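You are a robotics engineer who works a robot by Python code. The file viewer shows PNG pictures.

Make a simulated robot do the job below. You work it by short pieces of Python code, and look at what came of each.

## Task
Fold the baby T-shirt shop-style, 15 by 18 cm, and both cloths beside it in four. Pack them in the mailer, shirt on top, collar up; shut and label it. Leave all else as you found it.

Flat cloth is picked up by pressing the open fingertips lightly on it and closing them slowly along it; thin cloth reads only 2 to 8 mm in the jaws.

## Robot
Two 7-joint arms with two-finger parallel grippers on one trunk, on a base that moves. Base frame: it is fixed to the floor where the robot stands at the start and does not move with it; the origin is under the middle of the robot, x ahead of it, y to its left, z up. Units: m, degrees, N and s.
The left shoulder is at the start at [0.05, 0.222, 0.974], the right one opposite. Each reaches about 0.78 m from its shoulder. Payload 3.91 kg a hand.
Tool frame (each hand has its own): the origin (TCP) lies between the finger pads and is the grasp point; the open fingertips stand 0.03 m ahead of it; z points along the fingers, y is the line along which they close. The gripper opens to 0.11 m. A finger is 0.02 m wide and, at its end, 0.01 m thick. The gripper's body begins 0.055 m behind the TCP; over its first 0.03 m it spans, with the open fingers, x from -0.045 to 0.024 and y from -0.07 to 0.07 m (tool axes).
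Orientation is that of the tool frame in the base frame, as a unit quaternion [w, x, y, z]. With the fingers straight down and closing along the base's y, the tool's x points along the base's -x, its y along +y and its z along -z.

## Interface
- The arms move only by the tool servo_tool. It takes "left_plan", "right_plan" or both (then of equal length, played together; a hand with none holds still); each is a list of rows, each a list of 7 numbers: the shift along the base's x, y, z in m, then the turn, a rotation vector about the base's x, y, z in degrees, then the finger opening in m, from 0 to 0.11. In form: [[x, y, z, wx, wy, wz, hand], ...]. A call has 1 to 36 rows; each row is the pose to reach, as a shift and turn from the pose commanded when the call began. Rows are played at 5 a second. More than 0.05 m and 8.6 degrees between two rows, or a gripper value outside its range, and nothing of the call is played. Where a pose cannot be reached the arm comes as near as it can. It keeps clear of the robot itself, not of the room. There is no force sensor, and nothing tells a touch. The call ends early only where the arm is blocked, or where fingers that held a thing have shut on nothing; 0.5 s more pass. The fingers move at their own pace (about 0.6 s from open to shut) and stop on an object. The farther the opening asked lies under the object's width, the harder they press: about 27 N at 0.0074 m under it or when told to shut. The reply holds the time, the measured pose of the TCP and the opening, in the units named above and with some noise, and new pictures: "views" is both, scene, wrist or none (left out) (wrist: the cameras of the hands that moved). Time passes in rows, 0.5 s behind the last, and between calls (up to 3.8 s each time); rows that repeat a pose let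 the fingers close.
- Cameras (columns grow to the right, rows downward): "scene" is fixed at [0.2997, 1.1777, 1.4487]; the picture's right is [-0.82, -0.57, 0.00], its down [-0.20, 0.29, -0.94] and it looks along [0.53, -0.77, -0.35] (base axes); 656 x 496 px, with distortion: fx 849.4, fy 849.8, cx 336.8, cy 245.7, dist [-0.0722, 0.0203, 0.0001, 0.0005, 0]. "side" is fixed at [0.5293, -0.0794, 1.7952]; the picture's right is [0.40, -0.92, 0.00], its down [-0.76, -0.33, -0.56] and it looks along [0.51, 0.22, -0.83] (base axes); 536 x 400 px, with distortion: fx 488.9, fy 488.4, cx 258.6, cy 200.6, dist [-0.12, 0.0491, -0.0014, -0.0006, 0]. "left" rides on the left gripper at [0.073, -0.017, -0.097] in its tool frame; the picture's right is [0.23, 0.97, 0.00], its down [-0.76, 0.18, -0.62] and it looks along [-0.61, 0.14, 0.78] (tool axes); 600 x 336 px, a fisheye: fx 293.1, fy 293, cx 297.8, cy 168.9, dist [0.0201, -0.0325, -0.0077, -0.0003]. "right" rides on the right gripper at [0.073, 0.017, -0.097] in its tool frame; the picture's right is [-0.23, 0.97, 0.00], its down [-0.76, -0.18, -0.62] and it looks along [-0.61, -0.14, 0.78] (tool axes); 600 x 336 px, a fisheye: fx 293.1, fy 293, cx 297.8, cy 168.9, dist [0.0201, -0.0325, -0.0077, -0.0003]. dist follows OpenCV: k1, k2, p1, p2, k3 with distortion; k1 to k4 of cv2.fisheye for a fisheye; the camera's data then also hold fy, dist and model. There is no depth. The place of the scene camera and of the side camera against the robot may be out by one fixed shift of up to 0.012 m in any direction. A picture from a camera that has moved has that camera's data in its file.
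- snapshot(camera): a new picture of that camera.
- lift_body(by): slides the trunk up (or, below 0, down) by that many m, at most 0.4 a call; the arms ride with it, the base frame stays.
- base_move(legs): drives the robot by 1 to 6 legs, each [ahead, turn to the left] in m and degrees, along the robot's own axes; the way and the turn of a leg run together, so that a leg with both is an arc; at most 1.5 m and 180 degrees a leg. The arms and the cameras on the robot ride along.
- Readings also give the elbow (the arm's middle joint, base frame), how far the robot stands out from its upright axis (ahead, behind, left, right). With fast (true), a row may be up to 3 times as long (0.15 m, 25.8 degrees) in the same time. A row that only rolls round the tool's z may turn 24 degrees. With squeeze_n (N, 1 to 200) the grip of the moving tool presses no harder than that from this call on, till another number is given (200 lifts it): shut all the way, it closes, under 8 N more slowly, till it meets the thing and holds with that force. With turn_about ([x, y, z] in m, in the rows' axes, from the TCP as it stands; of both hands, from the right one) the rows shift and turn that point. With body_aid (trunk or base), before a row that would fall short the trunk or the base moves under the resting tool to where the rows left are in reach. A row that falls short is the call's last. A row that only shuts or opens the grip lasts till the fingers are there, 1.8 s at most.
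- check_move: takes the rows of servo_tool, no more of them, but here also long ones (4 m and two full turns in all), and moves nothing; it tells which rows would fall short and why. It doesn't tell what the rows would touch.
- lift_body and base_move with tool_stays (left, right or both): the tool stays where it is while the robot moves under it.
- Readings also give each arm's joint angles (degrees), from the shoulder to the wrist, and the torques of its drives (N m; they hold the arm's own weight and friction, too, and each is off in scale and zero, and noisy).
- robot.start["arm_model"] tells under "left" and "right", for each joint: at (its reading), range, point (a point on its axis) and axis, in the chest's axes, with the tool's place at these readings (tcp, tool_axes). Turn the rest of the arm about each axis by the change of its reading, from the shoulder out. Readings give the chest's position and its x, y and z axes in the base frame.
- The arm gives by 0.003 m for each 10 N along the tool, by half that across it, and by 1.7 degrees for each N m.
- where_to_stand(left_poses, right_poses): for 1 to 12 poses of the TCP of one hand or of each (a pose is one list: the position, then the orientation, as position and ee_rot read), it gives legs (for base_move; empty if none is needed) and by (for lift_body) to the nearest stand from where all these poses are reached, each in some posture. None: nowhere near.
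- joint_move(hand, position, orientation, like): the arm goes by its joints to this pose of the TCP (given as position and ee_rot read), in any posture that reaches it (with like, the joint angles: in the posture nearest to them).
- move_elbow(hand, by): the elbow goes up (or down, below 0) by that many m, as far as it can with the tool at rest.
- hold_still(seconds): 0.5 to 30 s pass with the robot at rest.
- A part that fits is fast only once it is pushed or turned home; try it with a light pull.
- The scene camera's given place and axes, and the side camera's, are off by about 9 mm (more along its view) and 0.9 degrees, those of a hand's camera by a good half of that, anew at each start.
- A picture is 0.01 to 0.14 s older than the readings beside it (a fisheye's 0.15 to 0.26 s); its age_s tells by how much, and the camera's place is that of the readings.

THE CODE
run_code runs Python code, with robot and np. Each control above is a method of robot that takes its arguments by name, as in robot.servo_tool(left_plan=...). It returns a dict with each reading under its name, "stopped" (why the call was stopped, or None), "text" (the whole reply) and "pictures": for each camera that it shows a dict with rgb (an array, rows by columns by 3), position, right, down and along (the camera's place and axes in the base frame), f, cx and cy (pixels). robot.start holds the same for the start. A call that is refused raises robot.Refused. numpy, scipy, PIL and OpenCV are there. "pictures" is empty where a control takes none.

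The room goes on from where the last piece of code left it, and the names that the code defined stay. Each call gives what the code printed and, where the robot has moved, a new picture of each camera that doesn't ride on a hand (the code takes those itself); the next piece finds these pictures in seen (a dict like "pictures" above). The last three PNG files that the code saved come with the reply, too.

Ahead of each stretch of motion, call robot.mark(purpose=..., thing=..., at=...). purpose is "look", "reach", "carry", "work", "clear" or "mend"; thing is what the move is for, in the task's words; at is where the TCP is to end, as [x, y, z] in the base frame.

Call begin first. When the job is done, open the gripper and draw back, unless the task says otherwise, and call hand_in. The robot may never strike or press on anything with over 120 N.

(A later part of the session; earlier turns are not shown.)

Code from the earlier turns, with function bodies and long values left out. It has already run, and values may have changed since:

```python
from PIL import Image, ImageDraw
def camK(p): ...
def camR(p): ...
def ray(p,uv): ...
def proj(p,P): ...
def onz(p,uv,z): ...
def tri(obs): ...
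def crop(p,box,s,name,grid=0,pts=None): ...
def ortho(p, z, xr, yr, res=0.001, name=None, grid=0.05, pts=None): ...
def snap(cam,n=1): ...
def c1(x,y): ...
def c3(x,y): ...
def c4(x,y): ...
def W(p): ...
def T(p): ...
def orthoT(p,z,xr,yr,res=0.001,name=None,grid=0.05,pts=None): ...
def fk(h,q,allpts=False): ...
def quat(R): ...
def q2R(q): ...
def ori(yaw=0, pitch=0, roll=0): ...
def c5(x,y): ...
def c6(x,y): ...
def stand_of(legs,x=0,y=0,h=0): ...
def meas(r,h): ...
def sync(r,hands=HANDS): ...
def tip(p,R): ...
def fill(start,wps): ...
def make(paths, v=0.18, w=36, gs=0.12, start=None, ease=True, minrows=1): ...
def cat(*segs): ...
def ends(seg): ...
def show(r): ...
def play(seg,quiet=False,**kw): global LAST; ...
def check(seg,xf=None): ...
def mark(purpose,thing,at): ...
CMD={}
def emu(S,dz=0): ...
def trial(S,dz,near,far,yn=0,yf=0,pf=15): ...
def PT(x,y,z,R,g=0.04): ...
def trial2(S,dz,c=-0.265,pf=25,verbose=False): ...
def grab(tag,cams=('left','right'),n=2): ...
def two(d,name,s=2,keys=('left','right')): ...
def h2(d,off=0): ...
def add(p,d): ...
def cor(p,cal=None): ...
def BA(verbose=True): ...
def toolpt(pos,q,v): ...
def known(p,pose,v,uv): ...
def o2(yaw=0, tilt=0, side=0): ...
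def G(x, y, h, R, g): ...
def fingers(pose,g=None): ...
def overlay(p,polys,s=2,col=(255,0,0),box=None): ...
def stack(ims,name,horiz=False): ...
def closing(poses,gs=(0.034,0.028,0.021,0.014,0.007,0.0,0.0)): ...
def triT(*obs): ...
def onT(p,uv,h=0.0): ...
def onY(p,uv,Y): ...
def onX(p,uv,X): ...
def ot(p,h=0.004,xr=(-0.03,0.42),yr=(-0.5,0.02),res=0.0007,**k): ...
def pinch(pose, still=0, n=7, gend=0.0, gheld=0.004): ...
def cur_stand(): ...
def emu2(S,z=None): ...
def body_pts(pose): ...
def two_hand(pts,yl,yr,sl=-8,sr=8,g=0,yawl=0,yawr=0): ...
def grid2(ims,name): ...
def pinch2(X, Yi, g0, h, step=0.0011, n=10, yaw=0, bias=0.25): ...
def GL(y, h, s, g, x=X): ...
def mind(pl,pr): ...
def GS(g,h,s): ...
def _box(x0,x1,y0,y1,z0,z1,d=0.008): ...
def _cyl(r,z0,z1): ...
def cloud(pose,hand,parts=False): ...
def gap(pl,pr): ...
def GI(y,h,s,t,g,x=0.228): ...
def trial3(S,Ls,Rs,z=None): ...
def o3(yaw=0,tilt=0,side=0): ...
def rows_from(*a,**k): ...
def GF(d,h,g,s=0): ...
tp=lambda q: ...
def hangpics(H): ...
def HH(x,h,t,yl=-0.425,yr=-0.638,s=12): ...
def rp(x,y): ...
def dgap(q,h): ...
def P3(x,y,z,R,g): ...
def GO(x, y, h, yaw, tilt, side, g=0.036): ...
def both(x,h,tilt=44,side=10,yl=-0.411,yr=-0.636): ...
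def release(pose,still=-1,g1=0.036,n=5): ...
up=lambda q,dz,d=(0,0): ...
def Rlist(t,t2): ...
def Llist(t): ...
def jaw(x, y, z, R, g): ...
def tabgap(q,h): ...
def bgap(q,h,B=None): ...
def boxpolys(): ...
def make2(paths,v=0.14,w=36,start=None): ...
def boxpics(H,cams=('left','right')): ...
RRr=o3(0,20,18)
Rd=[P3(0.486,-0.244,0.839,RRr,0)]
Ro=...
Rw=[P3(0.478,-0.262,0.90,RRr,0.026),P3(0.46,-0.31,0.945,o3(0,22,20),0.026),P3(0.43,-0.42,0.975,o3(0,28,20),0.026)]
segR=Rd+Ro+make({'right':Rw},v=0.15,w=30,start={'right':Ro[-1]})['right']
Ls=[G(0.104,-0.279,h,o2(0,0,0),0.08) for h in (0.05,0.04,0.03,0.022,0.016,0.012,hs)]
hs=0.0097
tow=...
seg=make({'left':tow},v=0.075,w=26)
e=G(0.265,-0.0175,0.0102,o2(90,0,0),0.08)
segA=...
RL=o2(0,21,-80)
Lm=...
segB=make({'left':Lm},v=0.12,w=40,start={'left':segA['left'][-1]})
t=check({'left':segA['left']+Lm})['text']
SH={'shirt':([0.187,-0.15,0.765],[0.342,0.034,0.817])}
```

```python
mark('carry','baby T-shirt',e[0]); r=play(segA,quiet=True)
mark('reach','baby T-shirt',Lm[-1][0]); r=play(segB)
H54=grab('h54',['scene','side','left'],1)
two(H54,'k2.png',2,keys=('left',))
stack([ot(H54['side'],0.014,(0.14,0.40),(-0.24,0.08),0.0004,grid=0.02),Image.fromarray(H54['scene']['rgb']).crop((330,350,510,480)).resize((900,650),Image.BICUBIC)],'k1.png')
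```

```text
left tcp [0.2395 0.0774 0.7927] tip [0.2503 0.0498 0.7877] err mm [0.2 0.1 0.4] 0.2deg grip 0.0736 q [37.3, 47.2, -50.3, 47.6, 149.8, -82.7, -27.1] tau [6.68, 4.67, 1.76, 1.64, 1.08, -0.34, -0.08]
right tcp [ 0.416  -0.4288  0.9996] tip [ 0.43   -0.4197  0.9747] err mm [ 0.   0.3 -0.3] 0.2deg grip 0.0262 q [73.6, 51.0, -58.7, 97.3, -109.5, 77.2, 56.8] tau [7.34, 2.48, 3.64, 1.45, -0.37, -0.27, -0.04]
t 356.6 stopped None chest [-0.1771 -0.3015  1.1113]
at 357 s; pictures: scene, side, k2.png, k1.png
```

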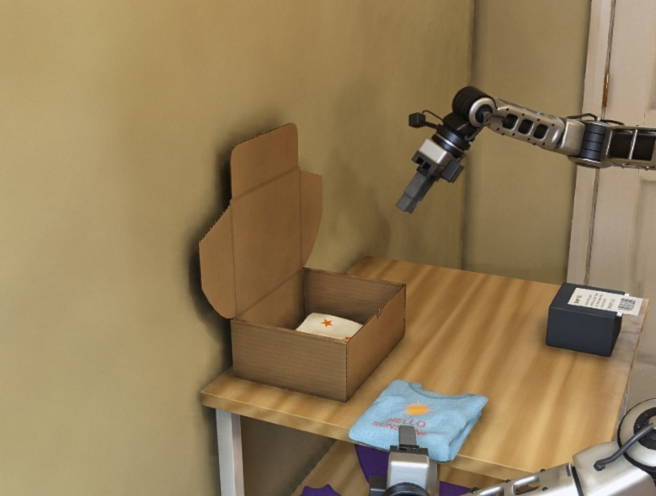

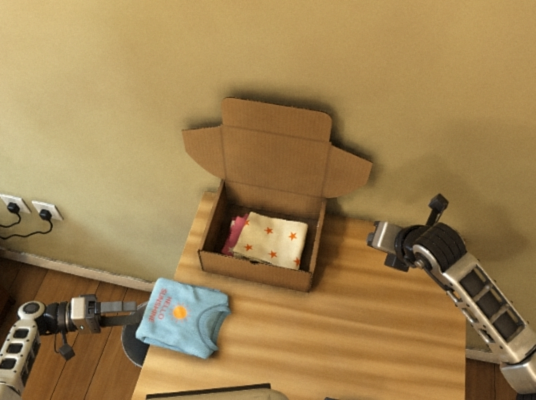

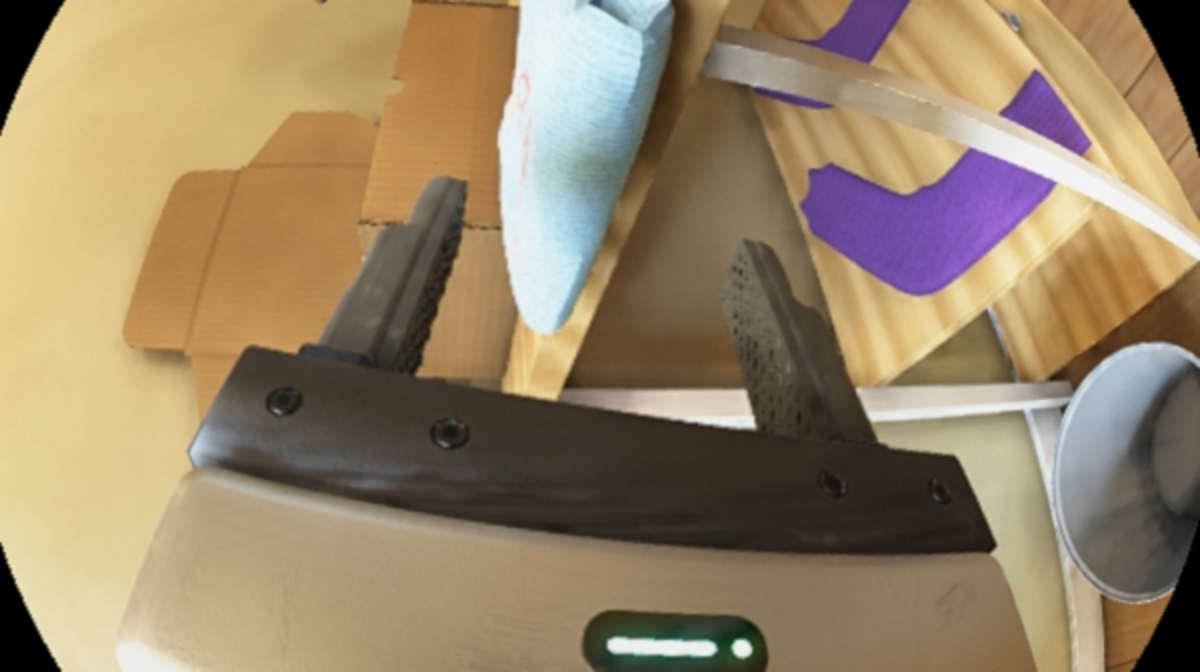

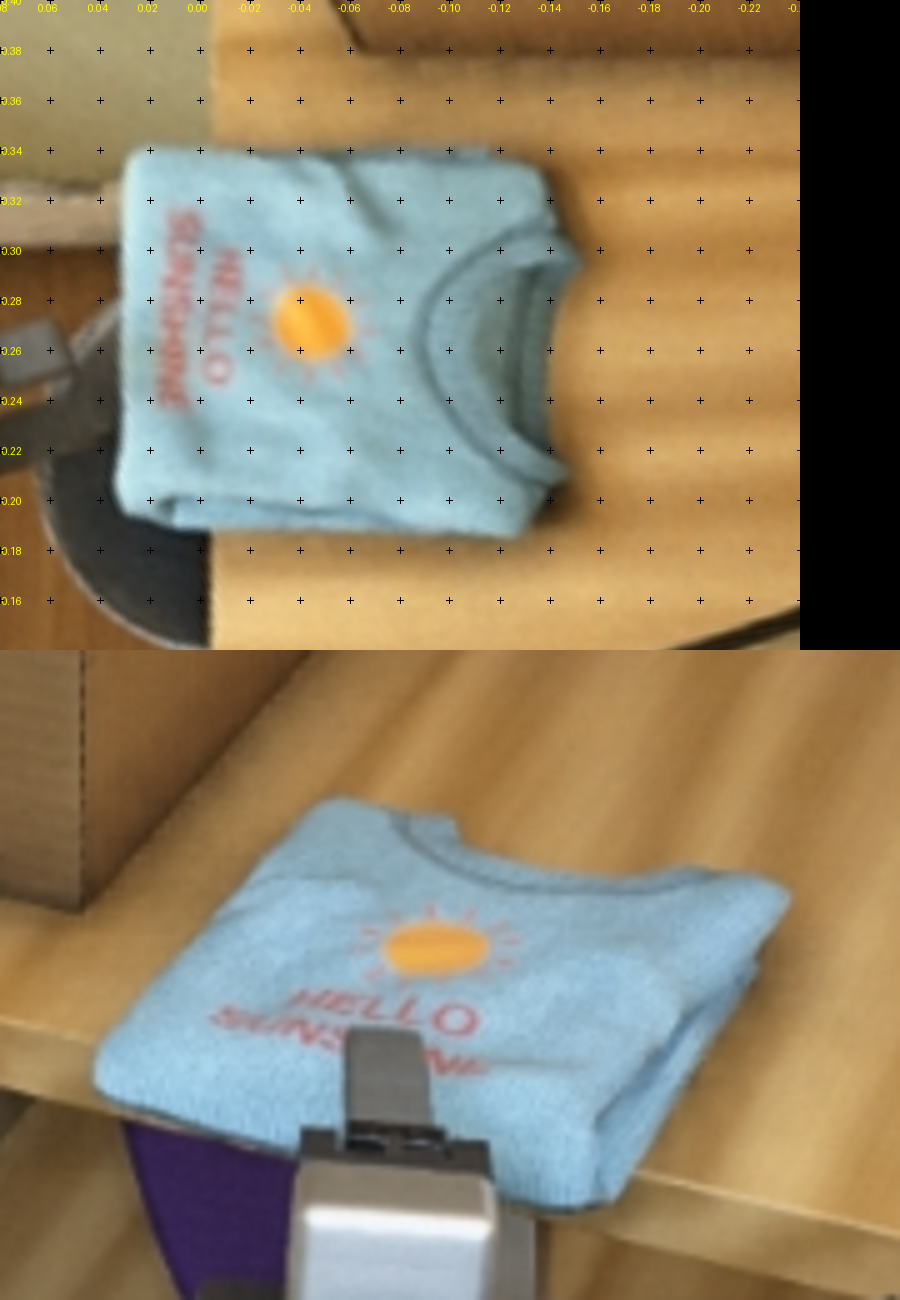

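```python
TL=23; RL=o2(0,TL,-80)
Lq=[jaw(0.256,0.036,0.757,RL,0.068),jaw(0.262,0.018,0.762,RL,0.062),jaw(0.2645,0.008,0.767,RL,0.056),jaw(0.2645,0.008,0.774,RL,0.046),jaw(0.2645,0.008,0.780,RL,0.036),jaw(0.2645,0.008,0.7815,RL,0.028)]
Lc=pinch(Lq[-1],still=1,n=4,gheld=0.006)
Lu=[P3(x,y,z,o2(0,TL,rl),0) for x,y,z,rl in [(0.2645,0.004,0.808,-70),(0.266,-0.015,0.86,-52),(0.272,-0.05,0.94,-36),(0.285,-0.085,1.02,-28)]]
Lv=[P3(x,y,z,o2(0,TL,rl),0) for x,y,z,rl in [(0.32,-0.14,1.062,-26),(0.40,-0.205,1.066,-26),(0.475,-0.243,1.05,-26),(0.488,-0.252,1.0,-26)]]
print(check({'left':Lq+Lc+Lu+Lv})['text'],min(tabgap(q,'left') for q in Lq+Lc),[gap(q,CMD['right'])[0] for q in Lv],[bgap(q,'left')[0] for q in Lv])
mark('reach','baby T-shirt',Lc[-1][0]); r=play({'left':Lq+Lc})
if r['left_grip_width']>0.003:
    mark('carry','baby T-shirt',Lv[-1][0]); r=play(make({'left':Lu},v=0.12,w=32))
H55=grab('h55',['scene','side','left'],1)
two(H55,'k2.png',2,keys=('left',))
stack([Image.fromarray(H55['side']['rgb']).crop((120,200,280,380)).resize((640,720),Image.BICUBIC),Image.fromarray(H55['scene']['rgb']).crop((350,200,510,430)).resize((640,920),Image.BICUBIC)],'k1.png',True)
```

```text
every row is in reach 0.0052 [0.2464, 0.1763, 0.1489, 0.1289] [0.1919, 0.1628, 0.0878, 0.0748]
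left tcp [0.253  0.0345 0.7895] tip [0.2647 0.0073 0.7846] err mm [ 0.2 -0.2  0.3] 0.3deg grip 0.0087 q [30.5, 44.3, -40.4, 57.4, 142.1, -74.2, -21.9] tau [6.31, 4.14, 1.93, 2.09, 0.9, -0.2, -0.12]
right tcp [ 0.4159 -0.4289  1.    ] tip [ 0.43   -0.4198  0.9751] err mm [0.  0.2 0.1] 0.2deg grip 0.0262 q [73.7, 51.0, -58.7, 97.3, -109.4, 77.3, 56.8] tau [7.09, 1.68, 3.7, 1.86, -0.35, -0.32, -0.06]
t 358.9 stopped None chest [-0.1771 -0.3015  1.1109]
left tcp [ 0.2732 -0.072   1.0442] tip [ 0.2849 -0.0851  1.0199] err mm [-0.1  0.  -0.2] 0.2deg grip 0.0051 q [76.9, 48.5, -55.7, 105.2, 90.6, -80.0, 49.2] tau [8.69, -0.04, 3.35, 0.01, 0.29, 0.46, -0.09]
right tcp [ 0.4159 -0.4289  0.9999] tip [ 0.43   -0.4198  0.975 ] err mm [0.  0.2 0. ] 0.2deg grip 0.0262 q [73.7, 51.0, -58.7, 97.3, -109.4, 77.3, 56.8] tau [7.54, 1.89, 3.75, 1.82, -0.41, -0.38, -0.07]
t 362.2 stopped None chest [-0.177  -0.3015  1.1111]
at 364 s; pictures: scene, side, k2.png, k1.png
```

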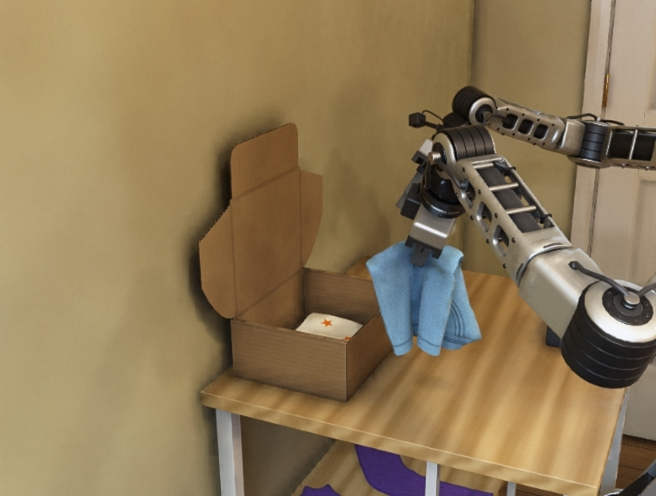

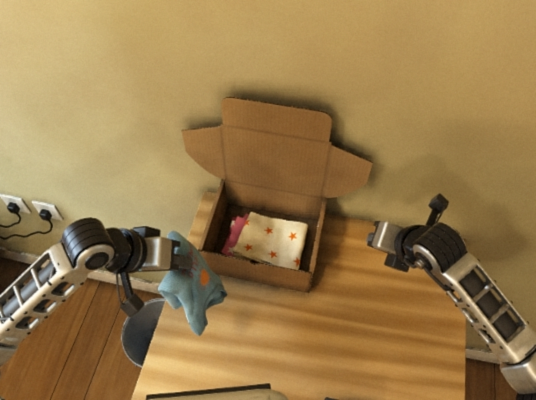

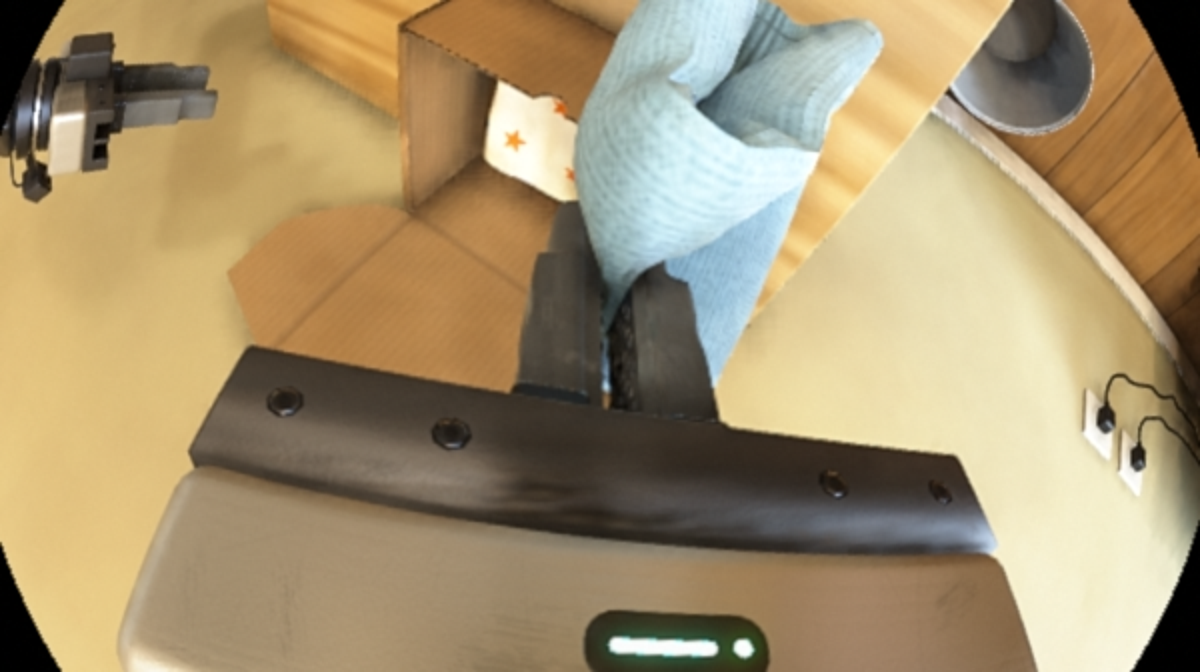

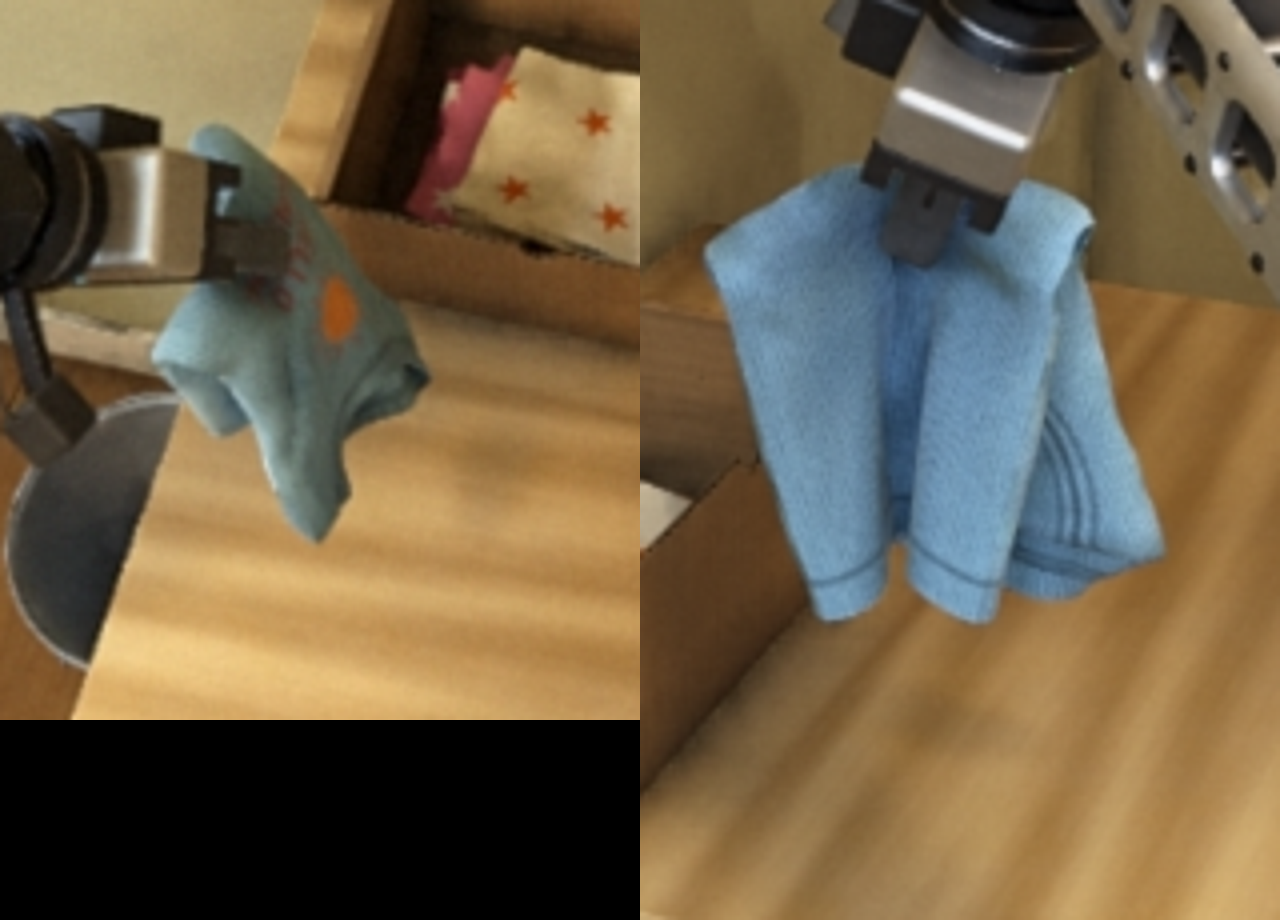

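```python
Lv=[P3(x,y,z,o2(0,TL,rl),0) for x,y,z,rl in [(0.295,-0.17,1.045,-30),(0.33,-0.28,1.055,-34),(0.40,-0.36,1.045,-40),(0.47,-0.385,1.005,-46),(0.487,-0.372,0.96,-52)]]
Lw=[P3(0.488,y,z,o2(0,TL,rl),0) for y,z,rl in [(-0.335,0.945,-55),(-0.29,0.932,-57),(-0.25,0.918,-56),(-0.218,0.906,-52)]]
Lx=[P3(0.488,y,z,o2(0,TL,rl),0) for y,z,rl in [(-0.185,0.893,-45),(-0.155,0.878,-36),(-0.128,0.865,-28)]]
Rw=[P3(0.45,-0.50,0.99,o3(25,40,12),0.035),P3(0.49,-0.545,1.0,o3(50,55,0),0.04)]
seg=make2({'left':Lv,'right':Rw},v=0.14,w=34)
print(len(seg['left']),check(seg)['text']); print(check({'left':Lv+Lw+Lx})['text'])
print([bgap(q,'left') for q in Lv+Lw+Lx]); print(min(gap(a,b) for a,b in zip(seg['left'],seg['right'])))
```

```text
17 every row is in reach
every row is in reach
[(0.185, 'f+', 'F'), (0.1809, 'f+', 'F'), (0.1628, 'f-', 'flaps'), (0.0928, 'f-', 'flaps'), (0.0758, 'f-', 'flaps'), (0.0612, 'f+', 'R'), (0.0464, 'f+', 'R'), (0.0553, 'rail', 'F'), (0.0519, 'rail', 'F'), (0.0369, 'rail', 'L'), (0.0244, 'rail', 'L'), (0.0267, 'f+', 'L')]
(0.1272, 'f-', 'f-')
at 364 s; pictures: scene, side
```

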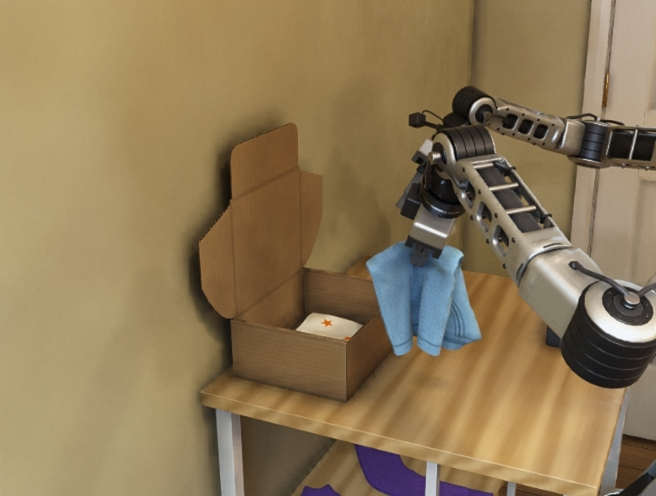

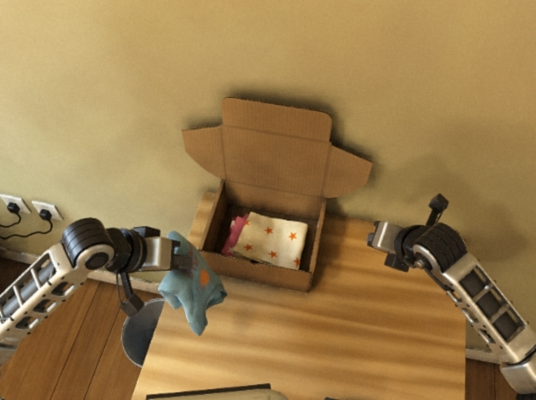

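```python
seg=make2({'left':Lv+Lw[:2],'right':Rw},v=0.13,w=34)
t=check(seg)['text']; print(t,len(seg['left']))
if t.startswith('every'):
    mark('carry','baby T-shirt',Lw[1][0]); r=play(seg)
    H56=grab('h56',['scene','side','left','right'],1); boxpics(H56)
```

```text
every row is in reach 22
left tcp [ 0.476  -0.2669  0.947 ] tip [ 0.4877 -0.2901  0.932 ] err mm [-0.3 -0.1 -0. ] 0.1deg grip 0.0049 q [72.6, -5.0, -46.2, 29.1, 92.6, -57.6, 13.4] tau [12.39, -1.36, 0.94, 3.87, 0.93, 0.39, -0.15]
right tcp [ 0.4741 -0.5636  1.0171] tip [ 0.49   -0.5448  1.    ] err mm [-0.1  0.2 -0.1] 0.4deg grip 0.0411 q [62.7, 62.3, -45.2, 74.1, -75.3, 60.1, -39.1] tau [6.91, 4.6, 3.77, 2.94, 0.2, -0.4, 0.01]
t 368.6 stopped None chest [-0.177  -0.3015  1.1115]
at 369 s; pictures: scene, side, k2.png, k1.png
```

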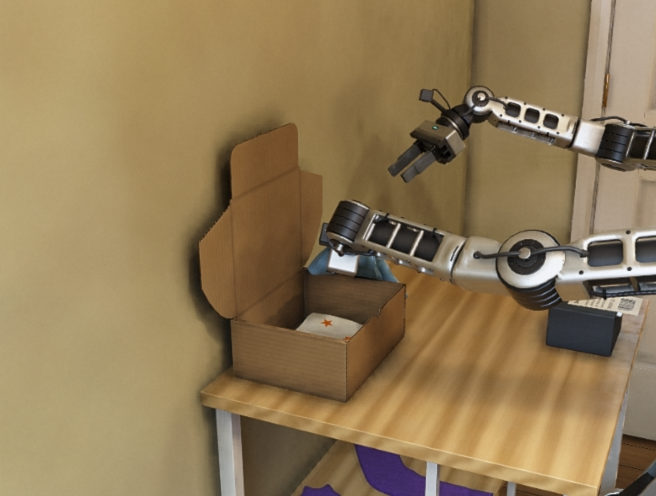

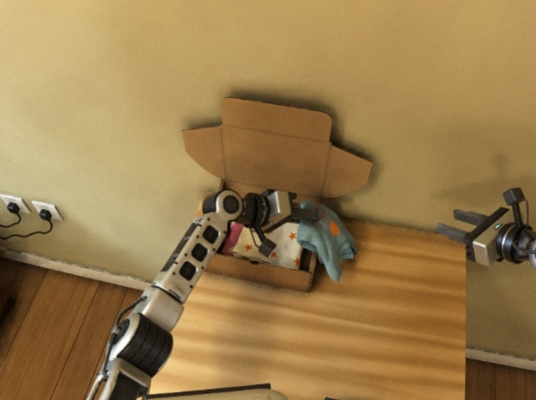

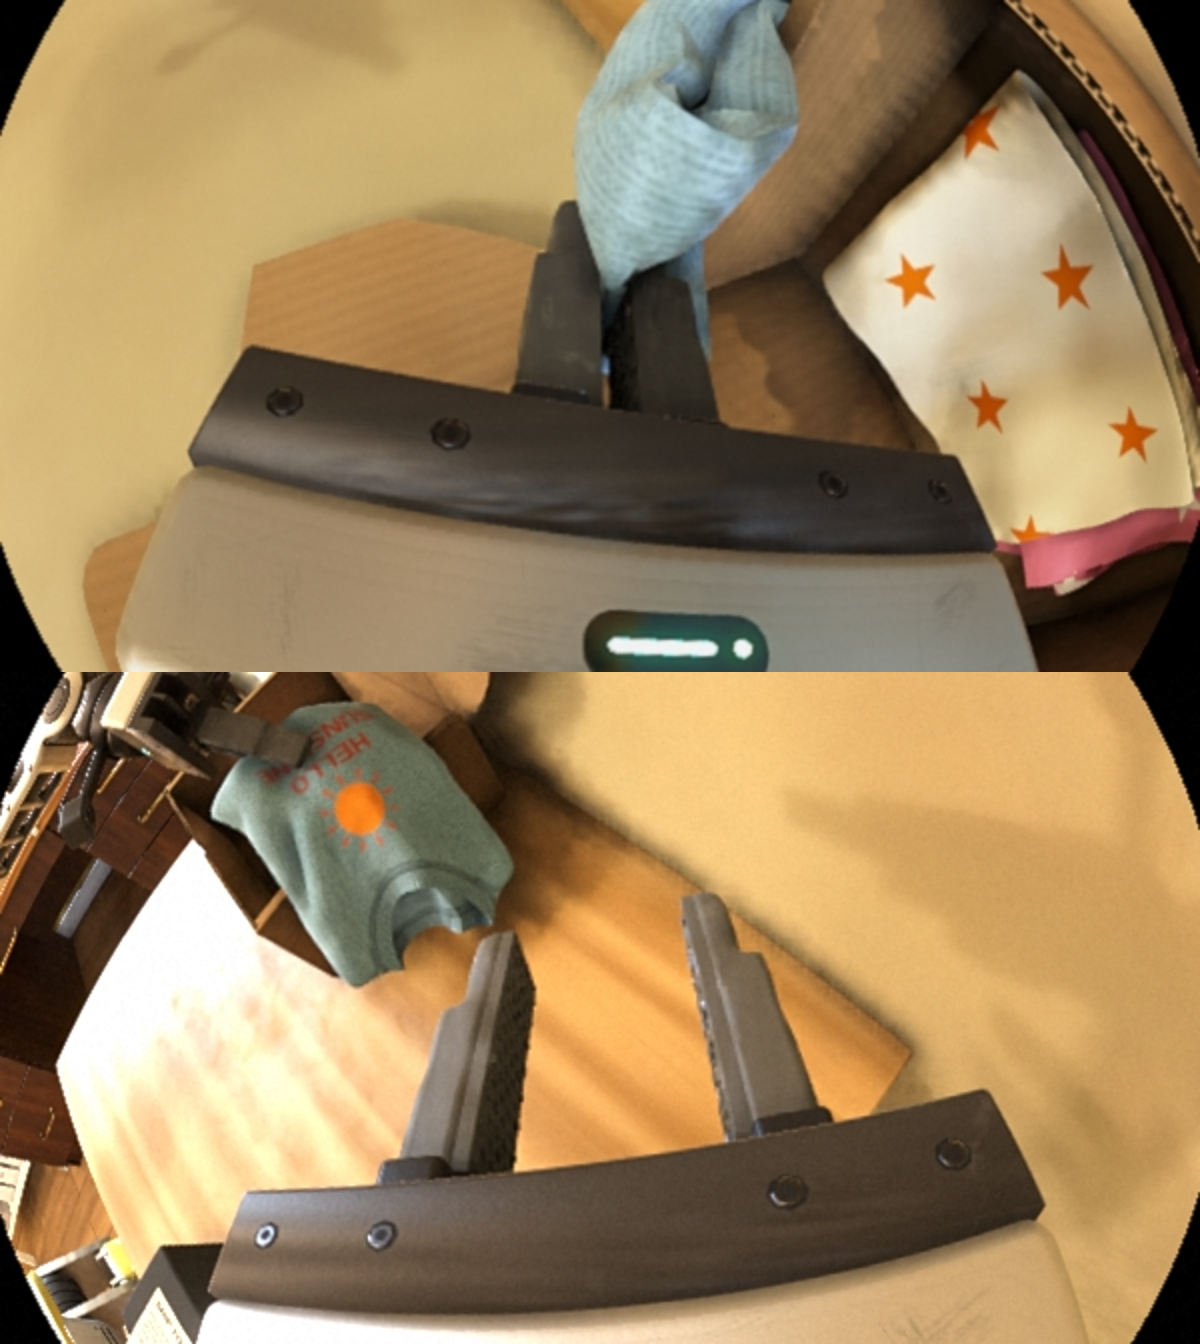

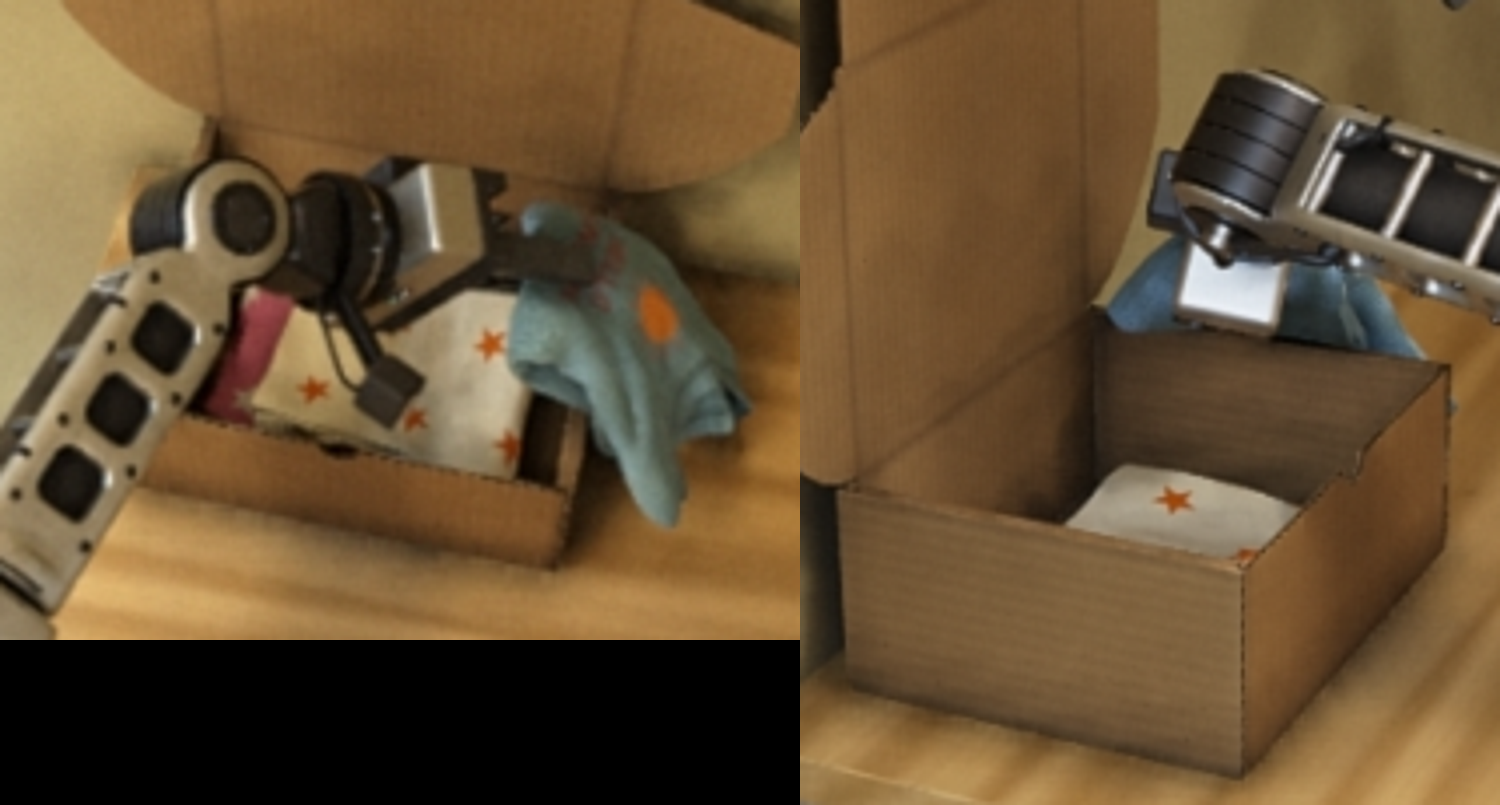

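```python
seg=make({'left':Lw[2:]},v=0.06,w=30)
mark('carry','baby T-shirt',Lw[-1][0]); r=play(seg)
H57=grab('h57',['scene','side','left','right'],1); boxpics(H57)
stack([ot(H57[c],0.105,(0.36,0.60),(-0.42,-0.14),0.0004,grid=0.02) for c in ('side','right')],'k3.png')
```

```text
left tcp [ 0.4764 -0.196   0.9221] tip [ 0.4881 -0.2178  0.9052] err mm [ 0.1  0.3 -0.9] 0.2deg grip 0.0051 q [71.7, 1.0, -45.3, 28.8, 91.3, -62.1, 8.2] tau [12.9, -1.74, 0.95, 3.38, 0.93, 0.2, -0.14]
right tcp [ 0.4741 -0.5635  1.0172] tip [ 0.49   -0.5447  1.0001] err mm [-0.1  0.3 -0. ] 0.4deg grip 0.0411 q [62.7, 62.3, -45.2, 74.1, -75.4, 60.1, -39.1] tau [6.54, 4.56, 3.27, 2.79, 0.22, -0.48, -0.04]
t 371.5 stopped None chest [-0.177  -0.3015  1.1115]
at 372 s; pictures: scene, side, k2.png, k1.png, k3.png
```

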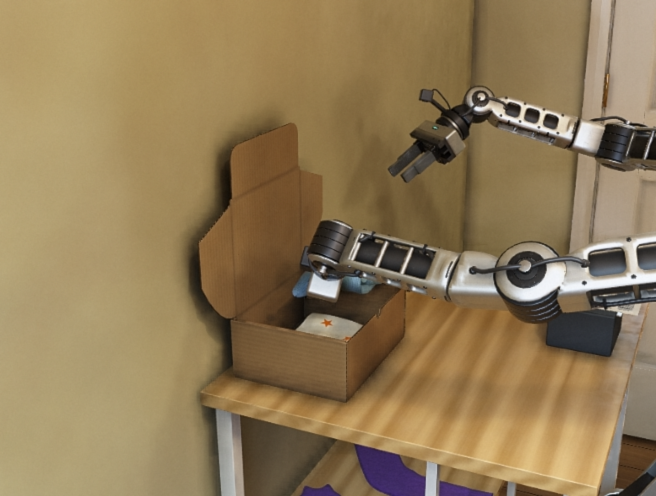

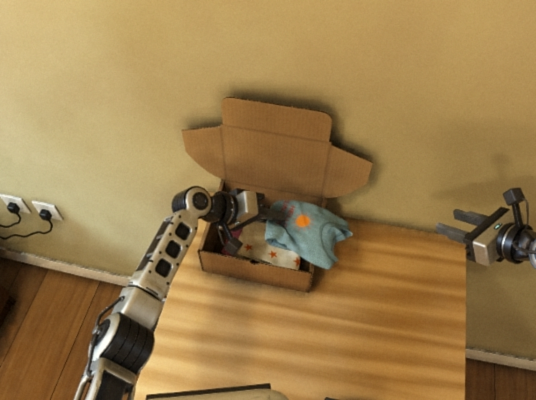

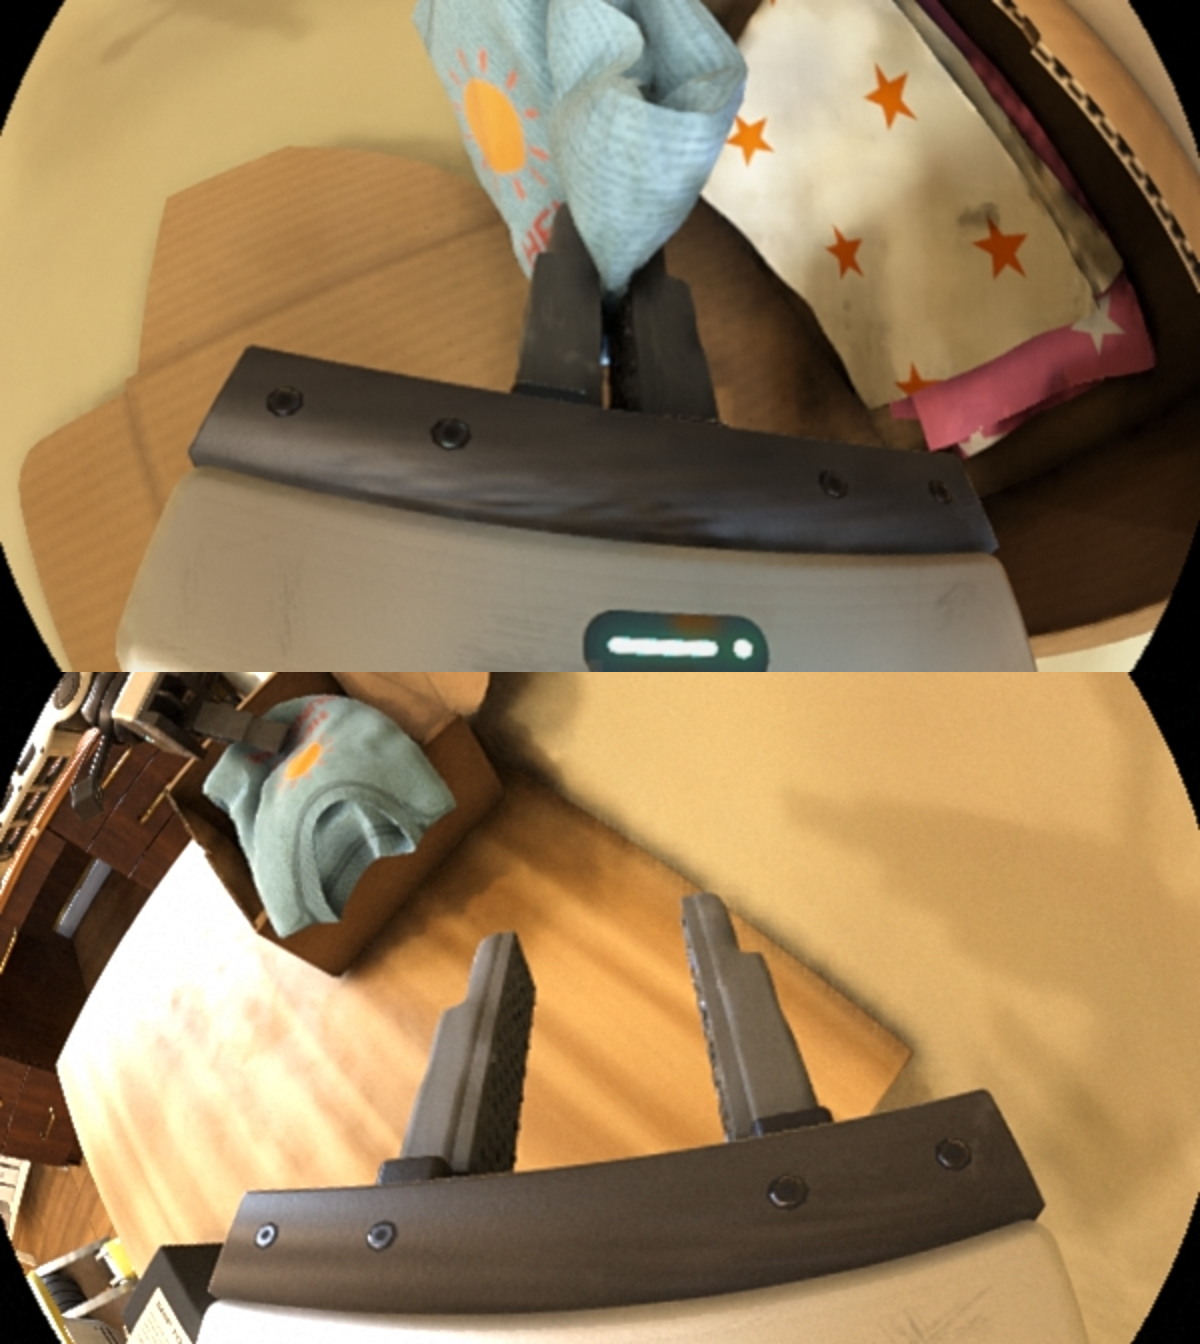

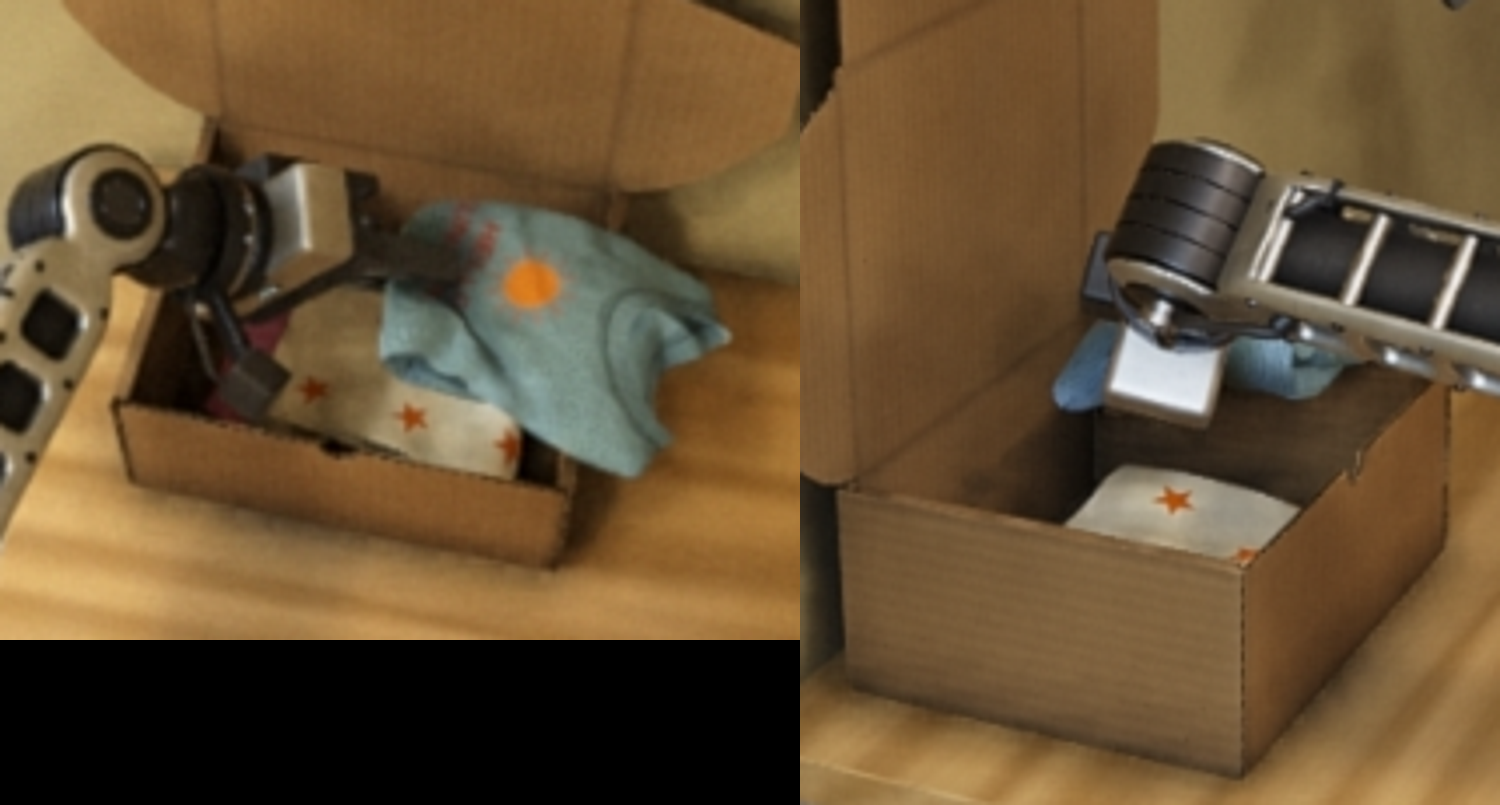

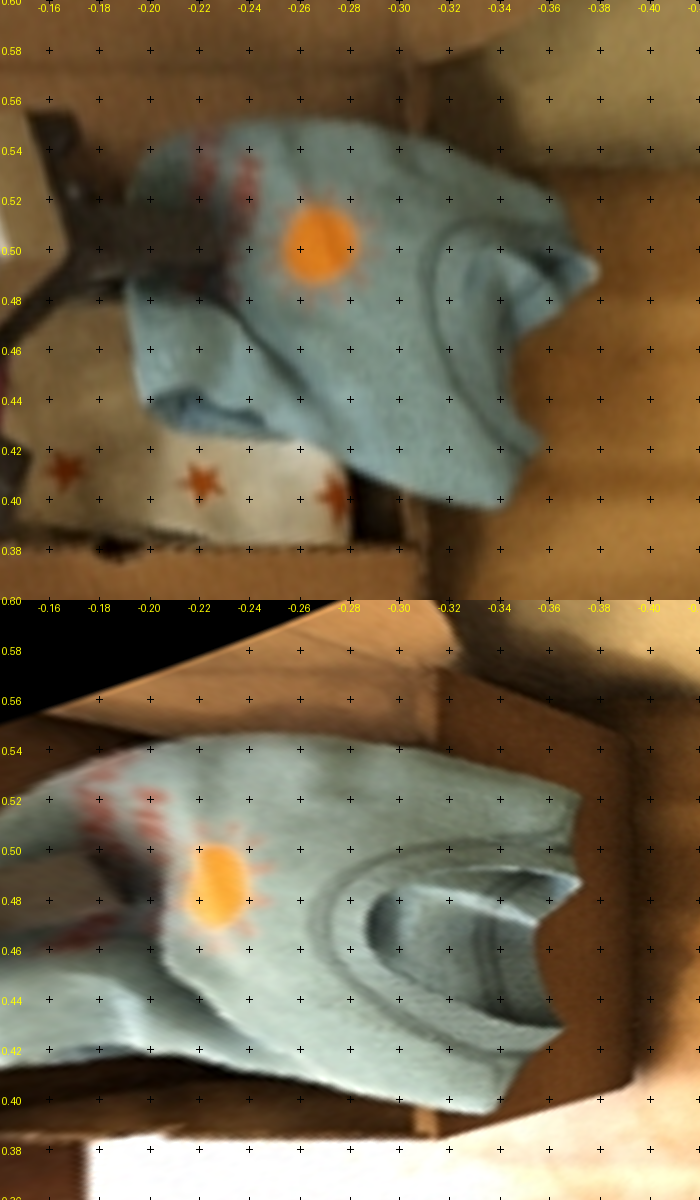

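```python
Hh=grab('h57b',['scene','right','left'],4)
crop(Hh['right'],(90,0,270,160),6,'k1.png'); crop(Hh['scene'],(280,240,410,320),8,'k2.png'); crop(Hh['left'],(190,0,400,170),5,'k3.png')
print(triT((H57['side'],(170+533/4,150+287/4)),(H57['right'],(152,45))))
```

```text
(array([ 0.4826, -0.2712,  0.9121]), array([0.6, 0.6]))
at 372 s; pictures: k1.png, k2.png, k3.png
```

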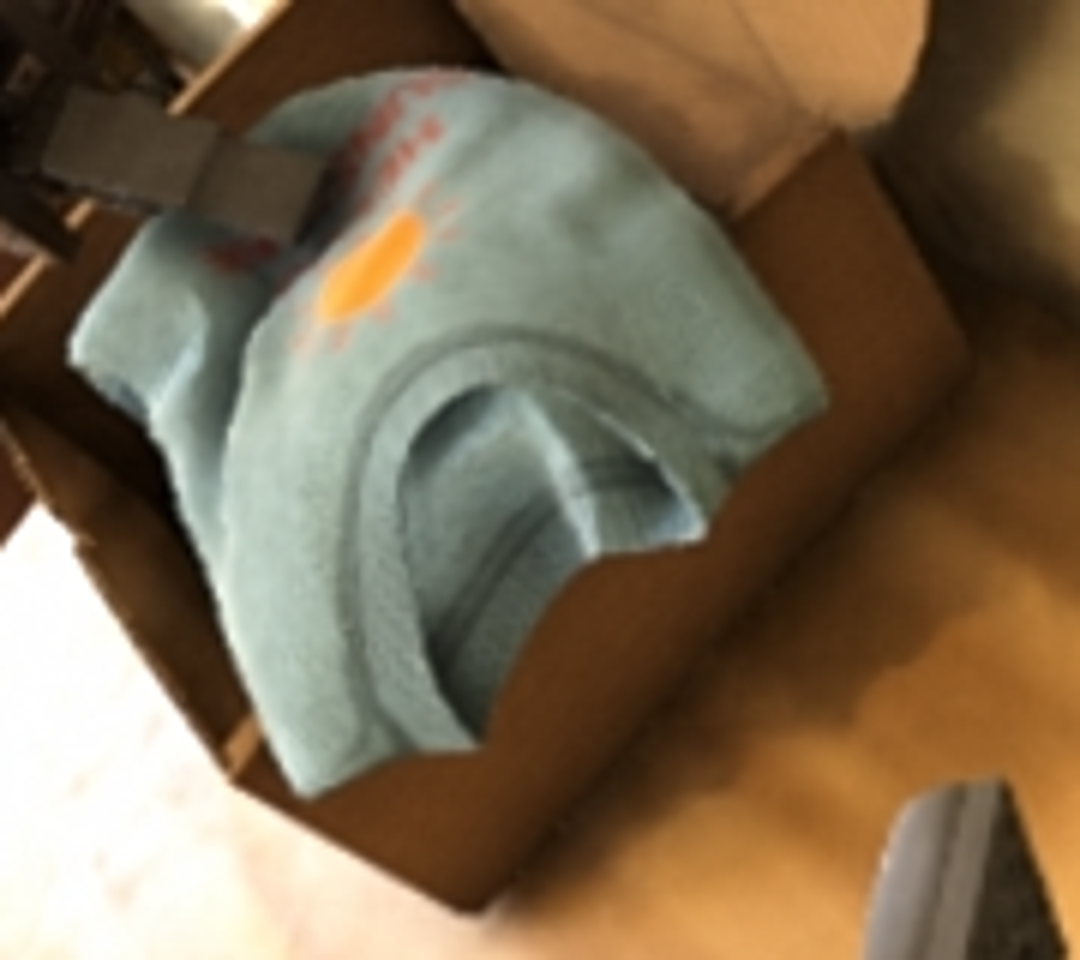

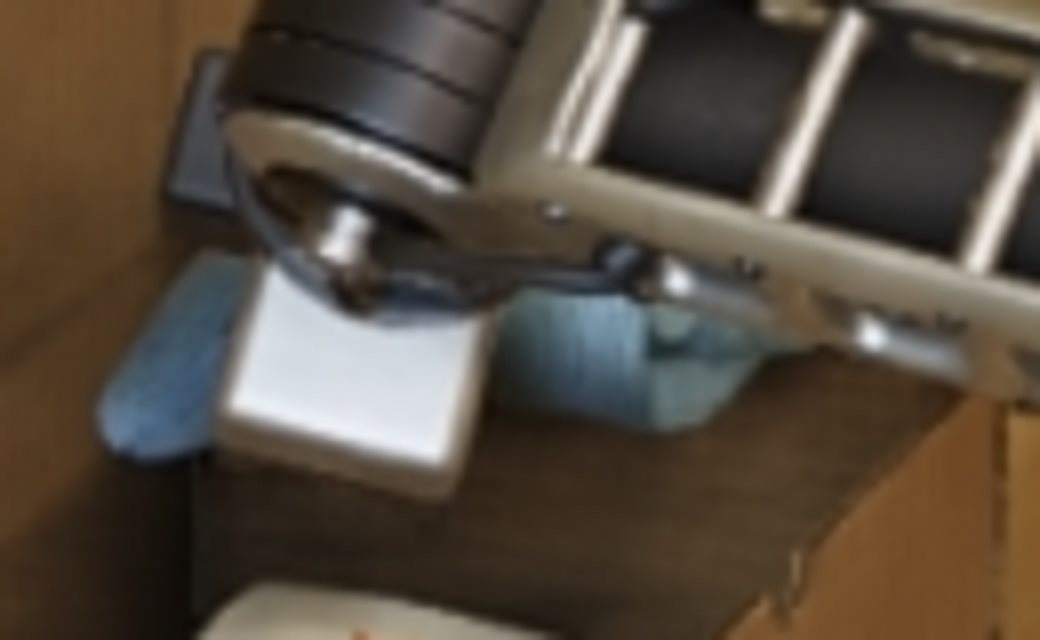

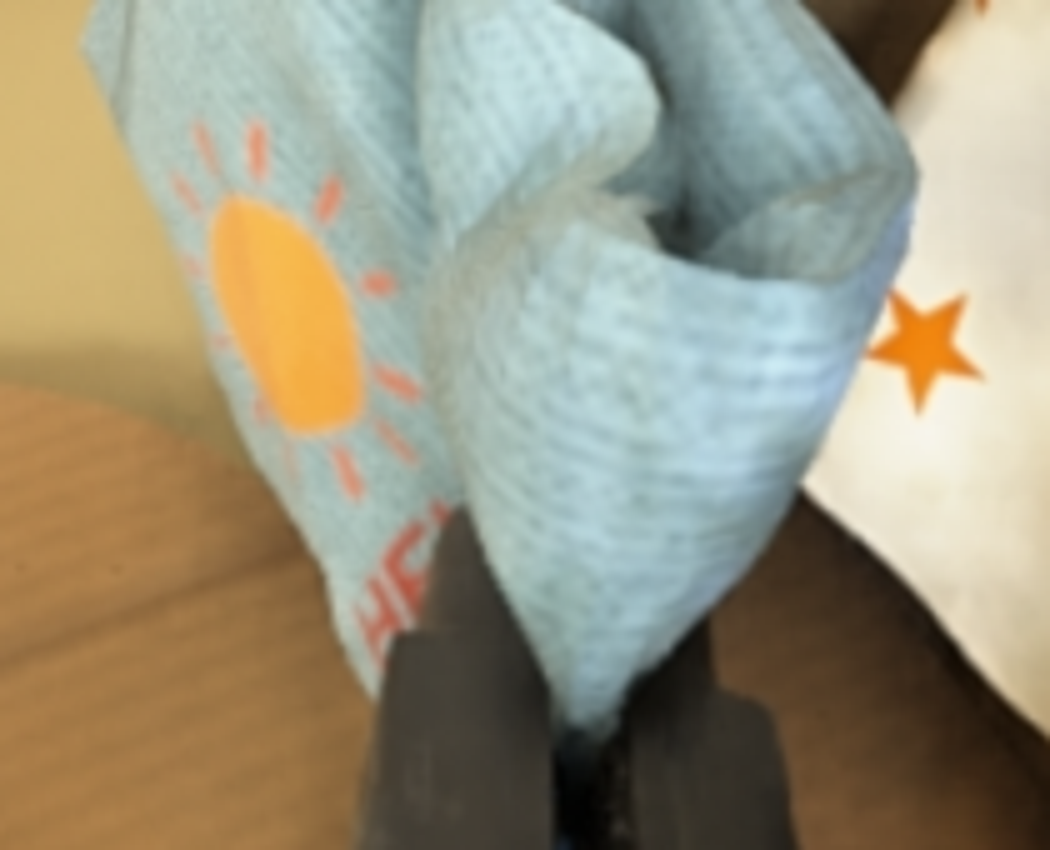

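```python
Lx=[P3(x,y,z,o2(a,TL,rl),0) for x,y,z,a,rl in [(0.491,-0.185,0.895,4,-46),(0.492,-0.152,0.882,7,-38),(0.492,-0.122,0.866,7,-30)]]
seg=make({'left':Lx},v=0.06,w=25)
t=check(seg)['text']; print(t,len(seg['left']),min(bgap(q,'left') for q in seg['left']))
if t.startswith('every'):
    mark('carry','baby T-shirt',Lx[-1][0]); r=play(seg)
    H58=grab('h58',['scene','side','left','right'],2); boxpics(H58)
    stack([ot(H58[c],0.055,(0.36,0.60),(-0.34,-0.06),0.0004,grid=0.02) for c in ('side','left')],'k3.png')
```

```text
every row is in reach 9 (0.0211, 'f+', 'L')
left tcp [ 0.4786 -0.1098  0.8902] tip [ 0.4918 -0.1221  0.8662] err mm [-0.1 -0.1  0.3] 0.3deg grip 0.0049 q [74.2, 8.9, -59.7, 35.8, 79.5, -61.6, 19.8] tau [12.99, -0.95, 0.98, 2.44, 0.41, 0.28, -0.06]
right tcp [ 0.4741 -0.5635  1.0171] tip [ 0.49   -0.5447  1.    ] err mm [-0.1  0.3 -0.1] 0.4deg grip 0.0411 q [62.8, 62.3, -45.2, 74.1, -75.4, 60.2, -39.0] tau [6.96, 4.24, 3.44, 2.69, 0.23, -0.43, -0.03]
t 374.2 stopped None chest [-0.177  -0.3015  1.1108]
at 374 s; pictures: scene, side, k2.png, k1.png, k3.png
```

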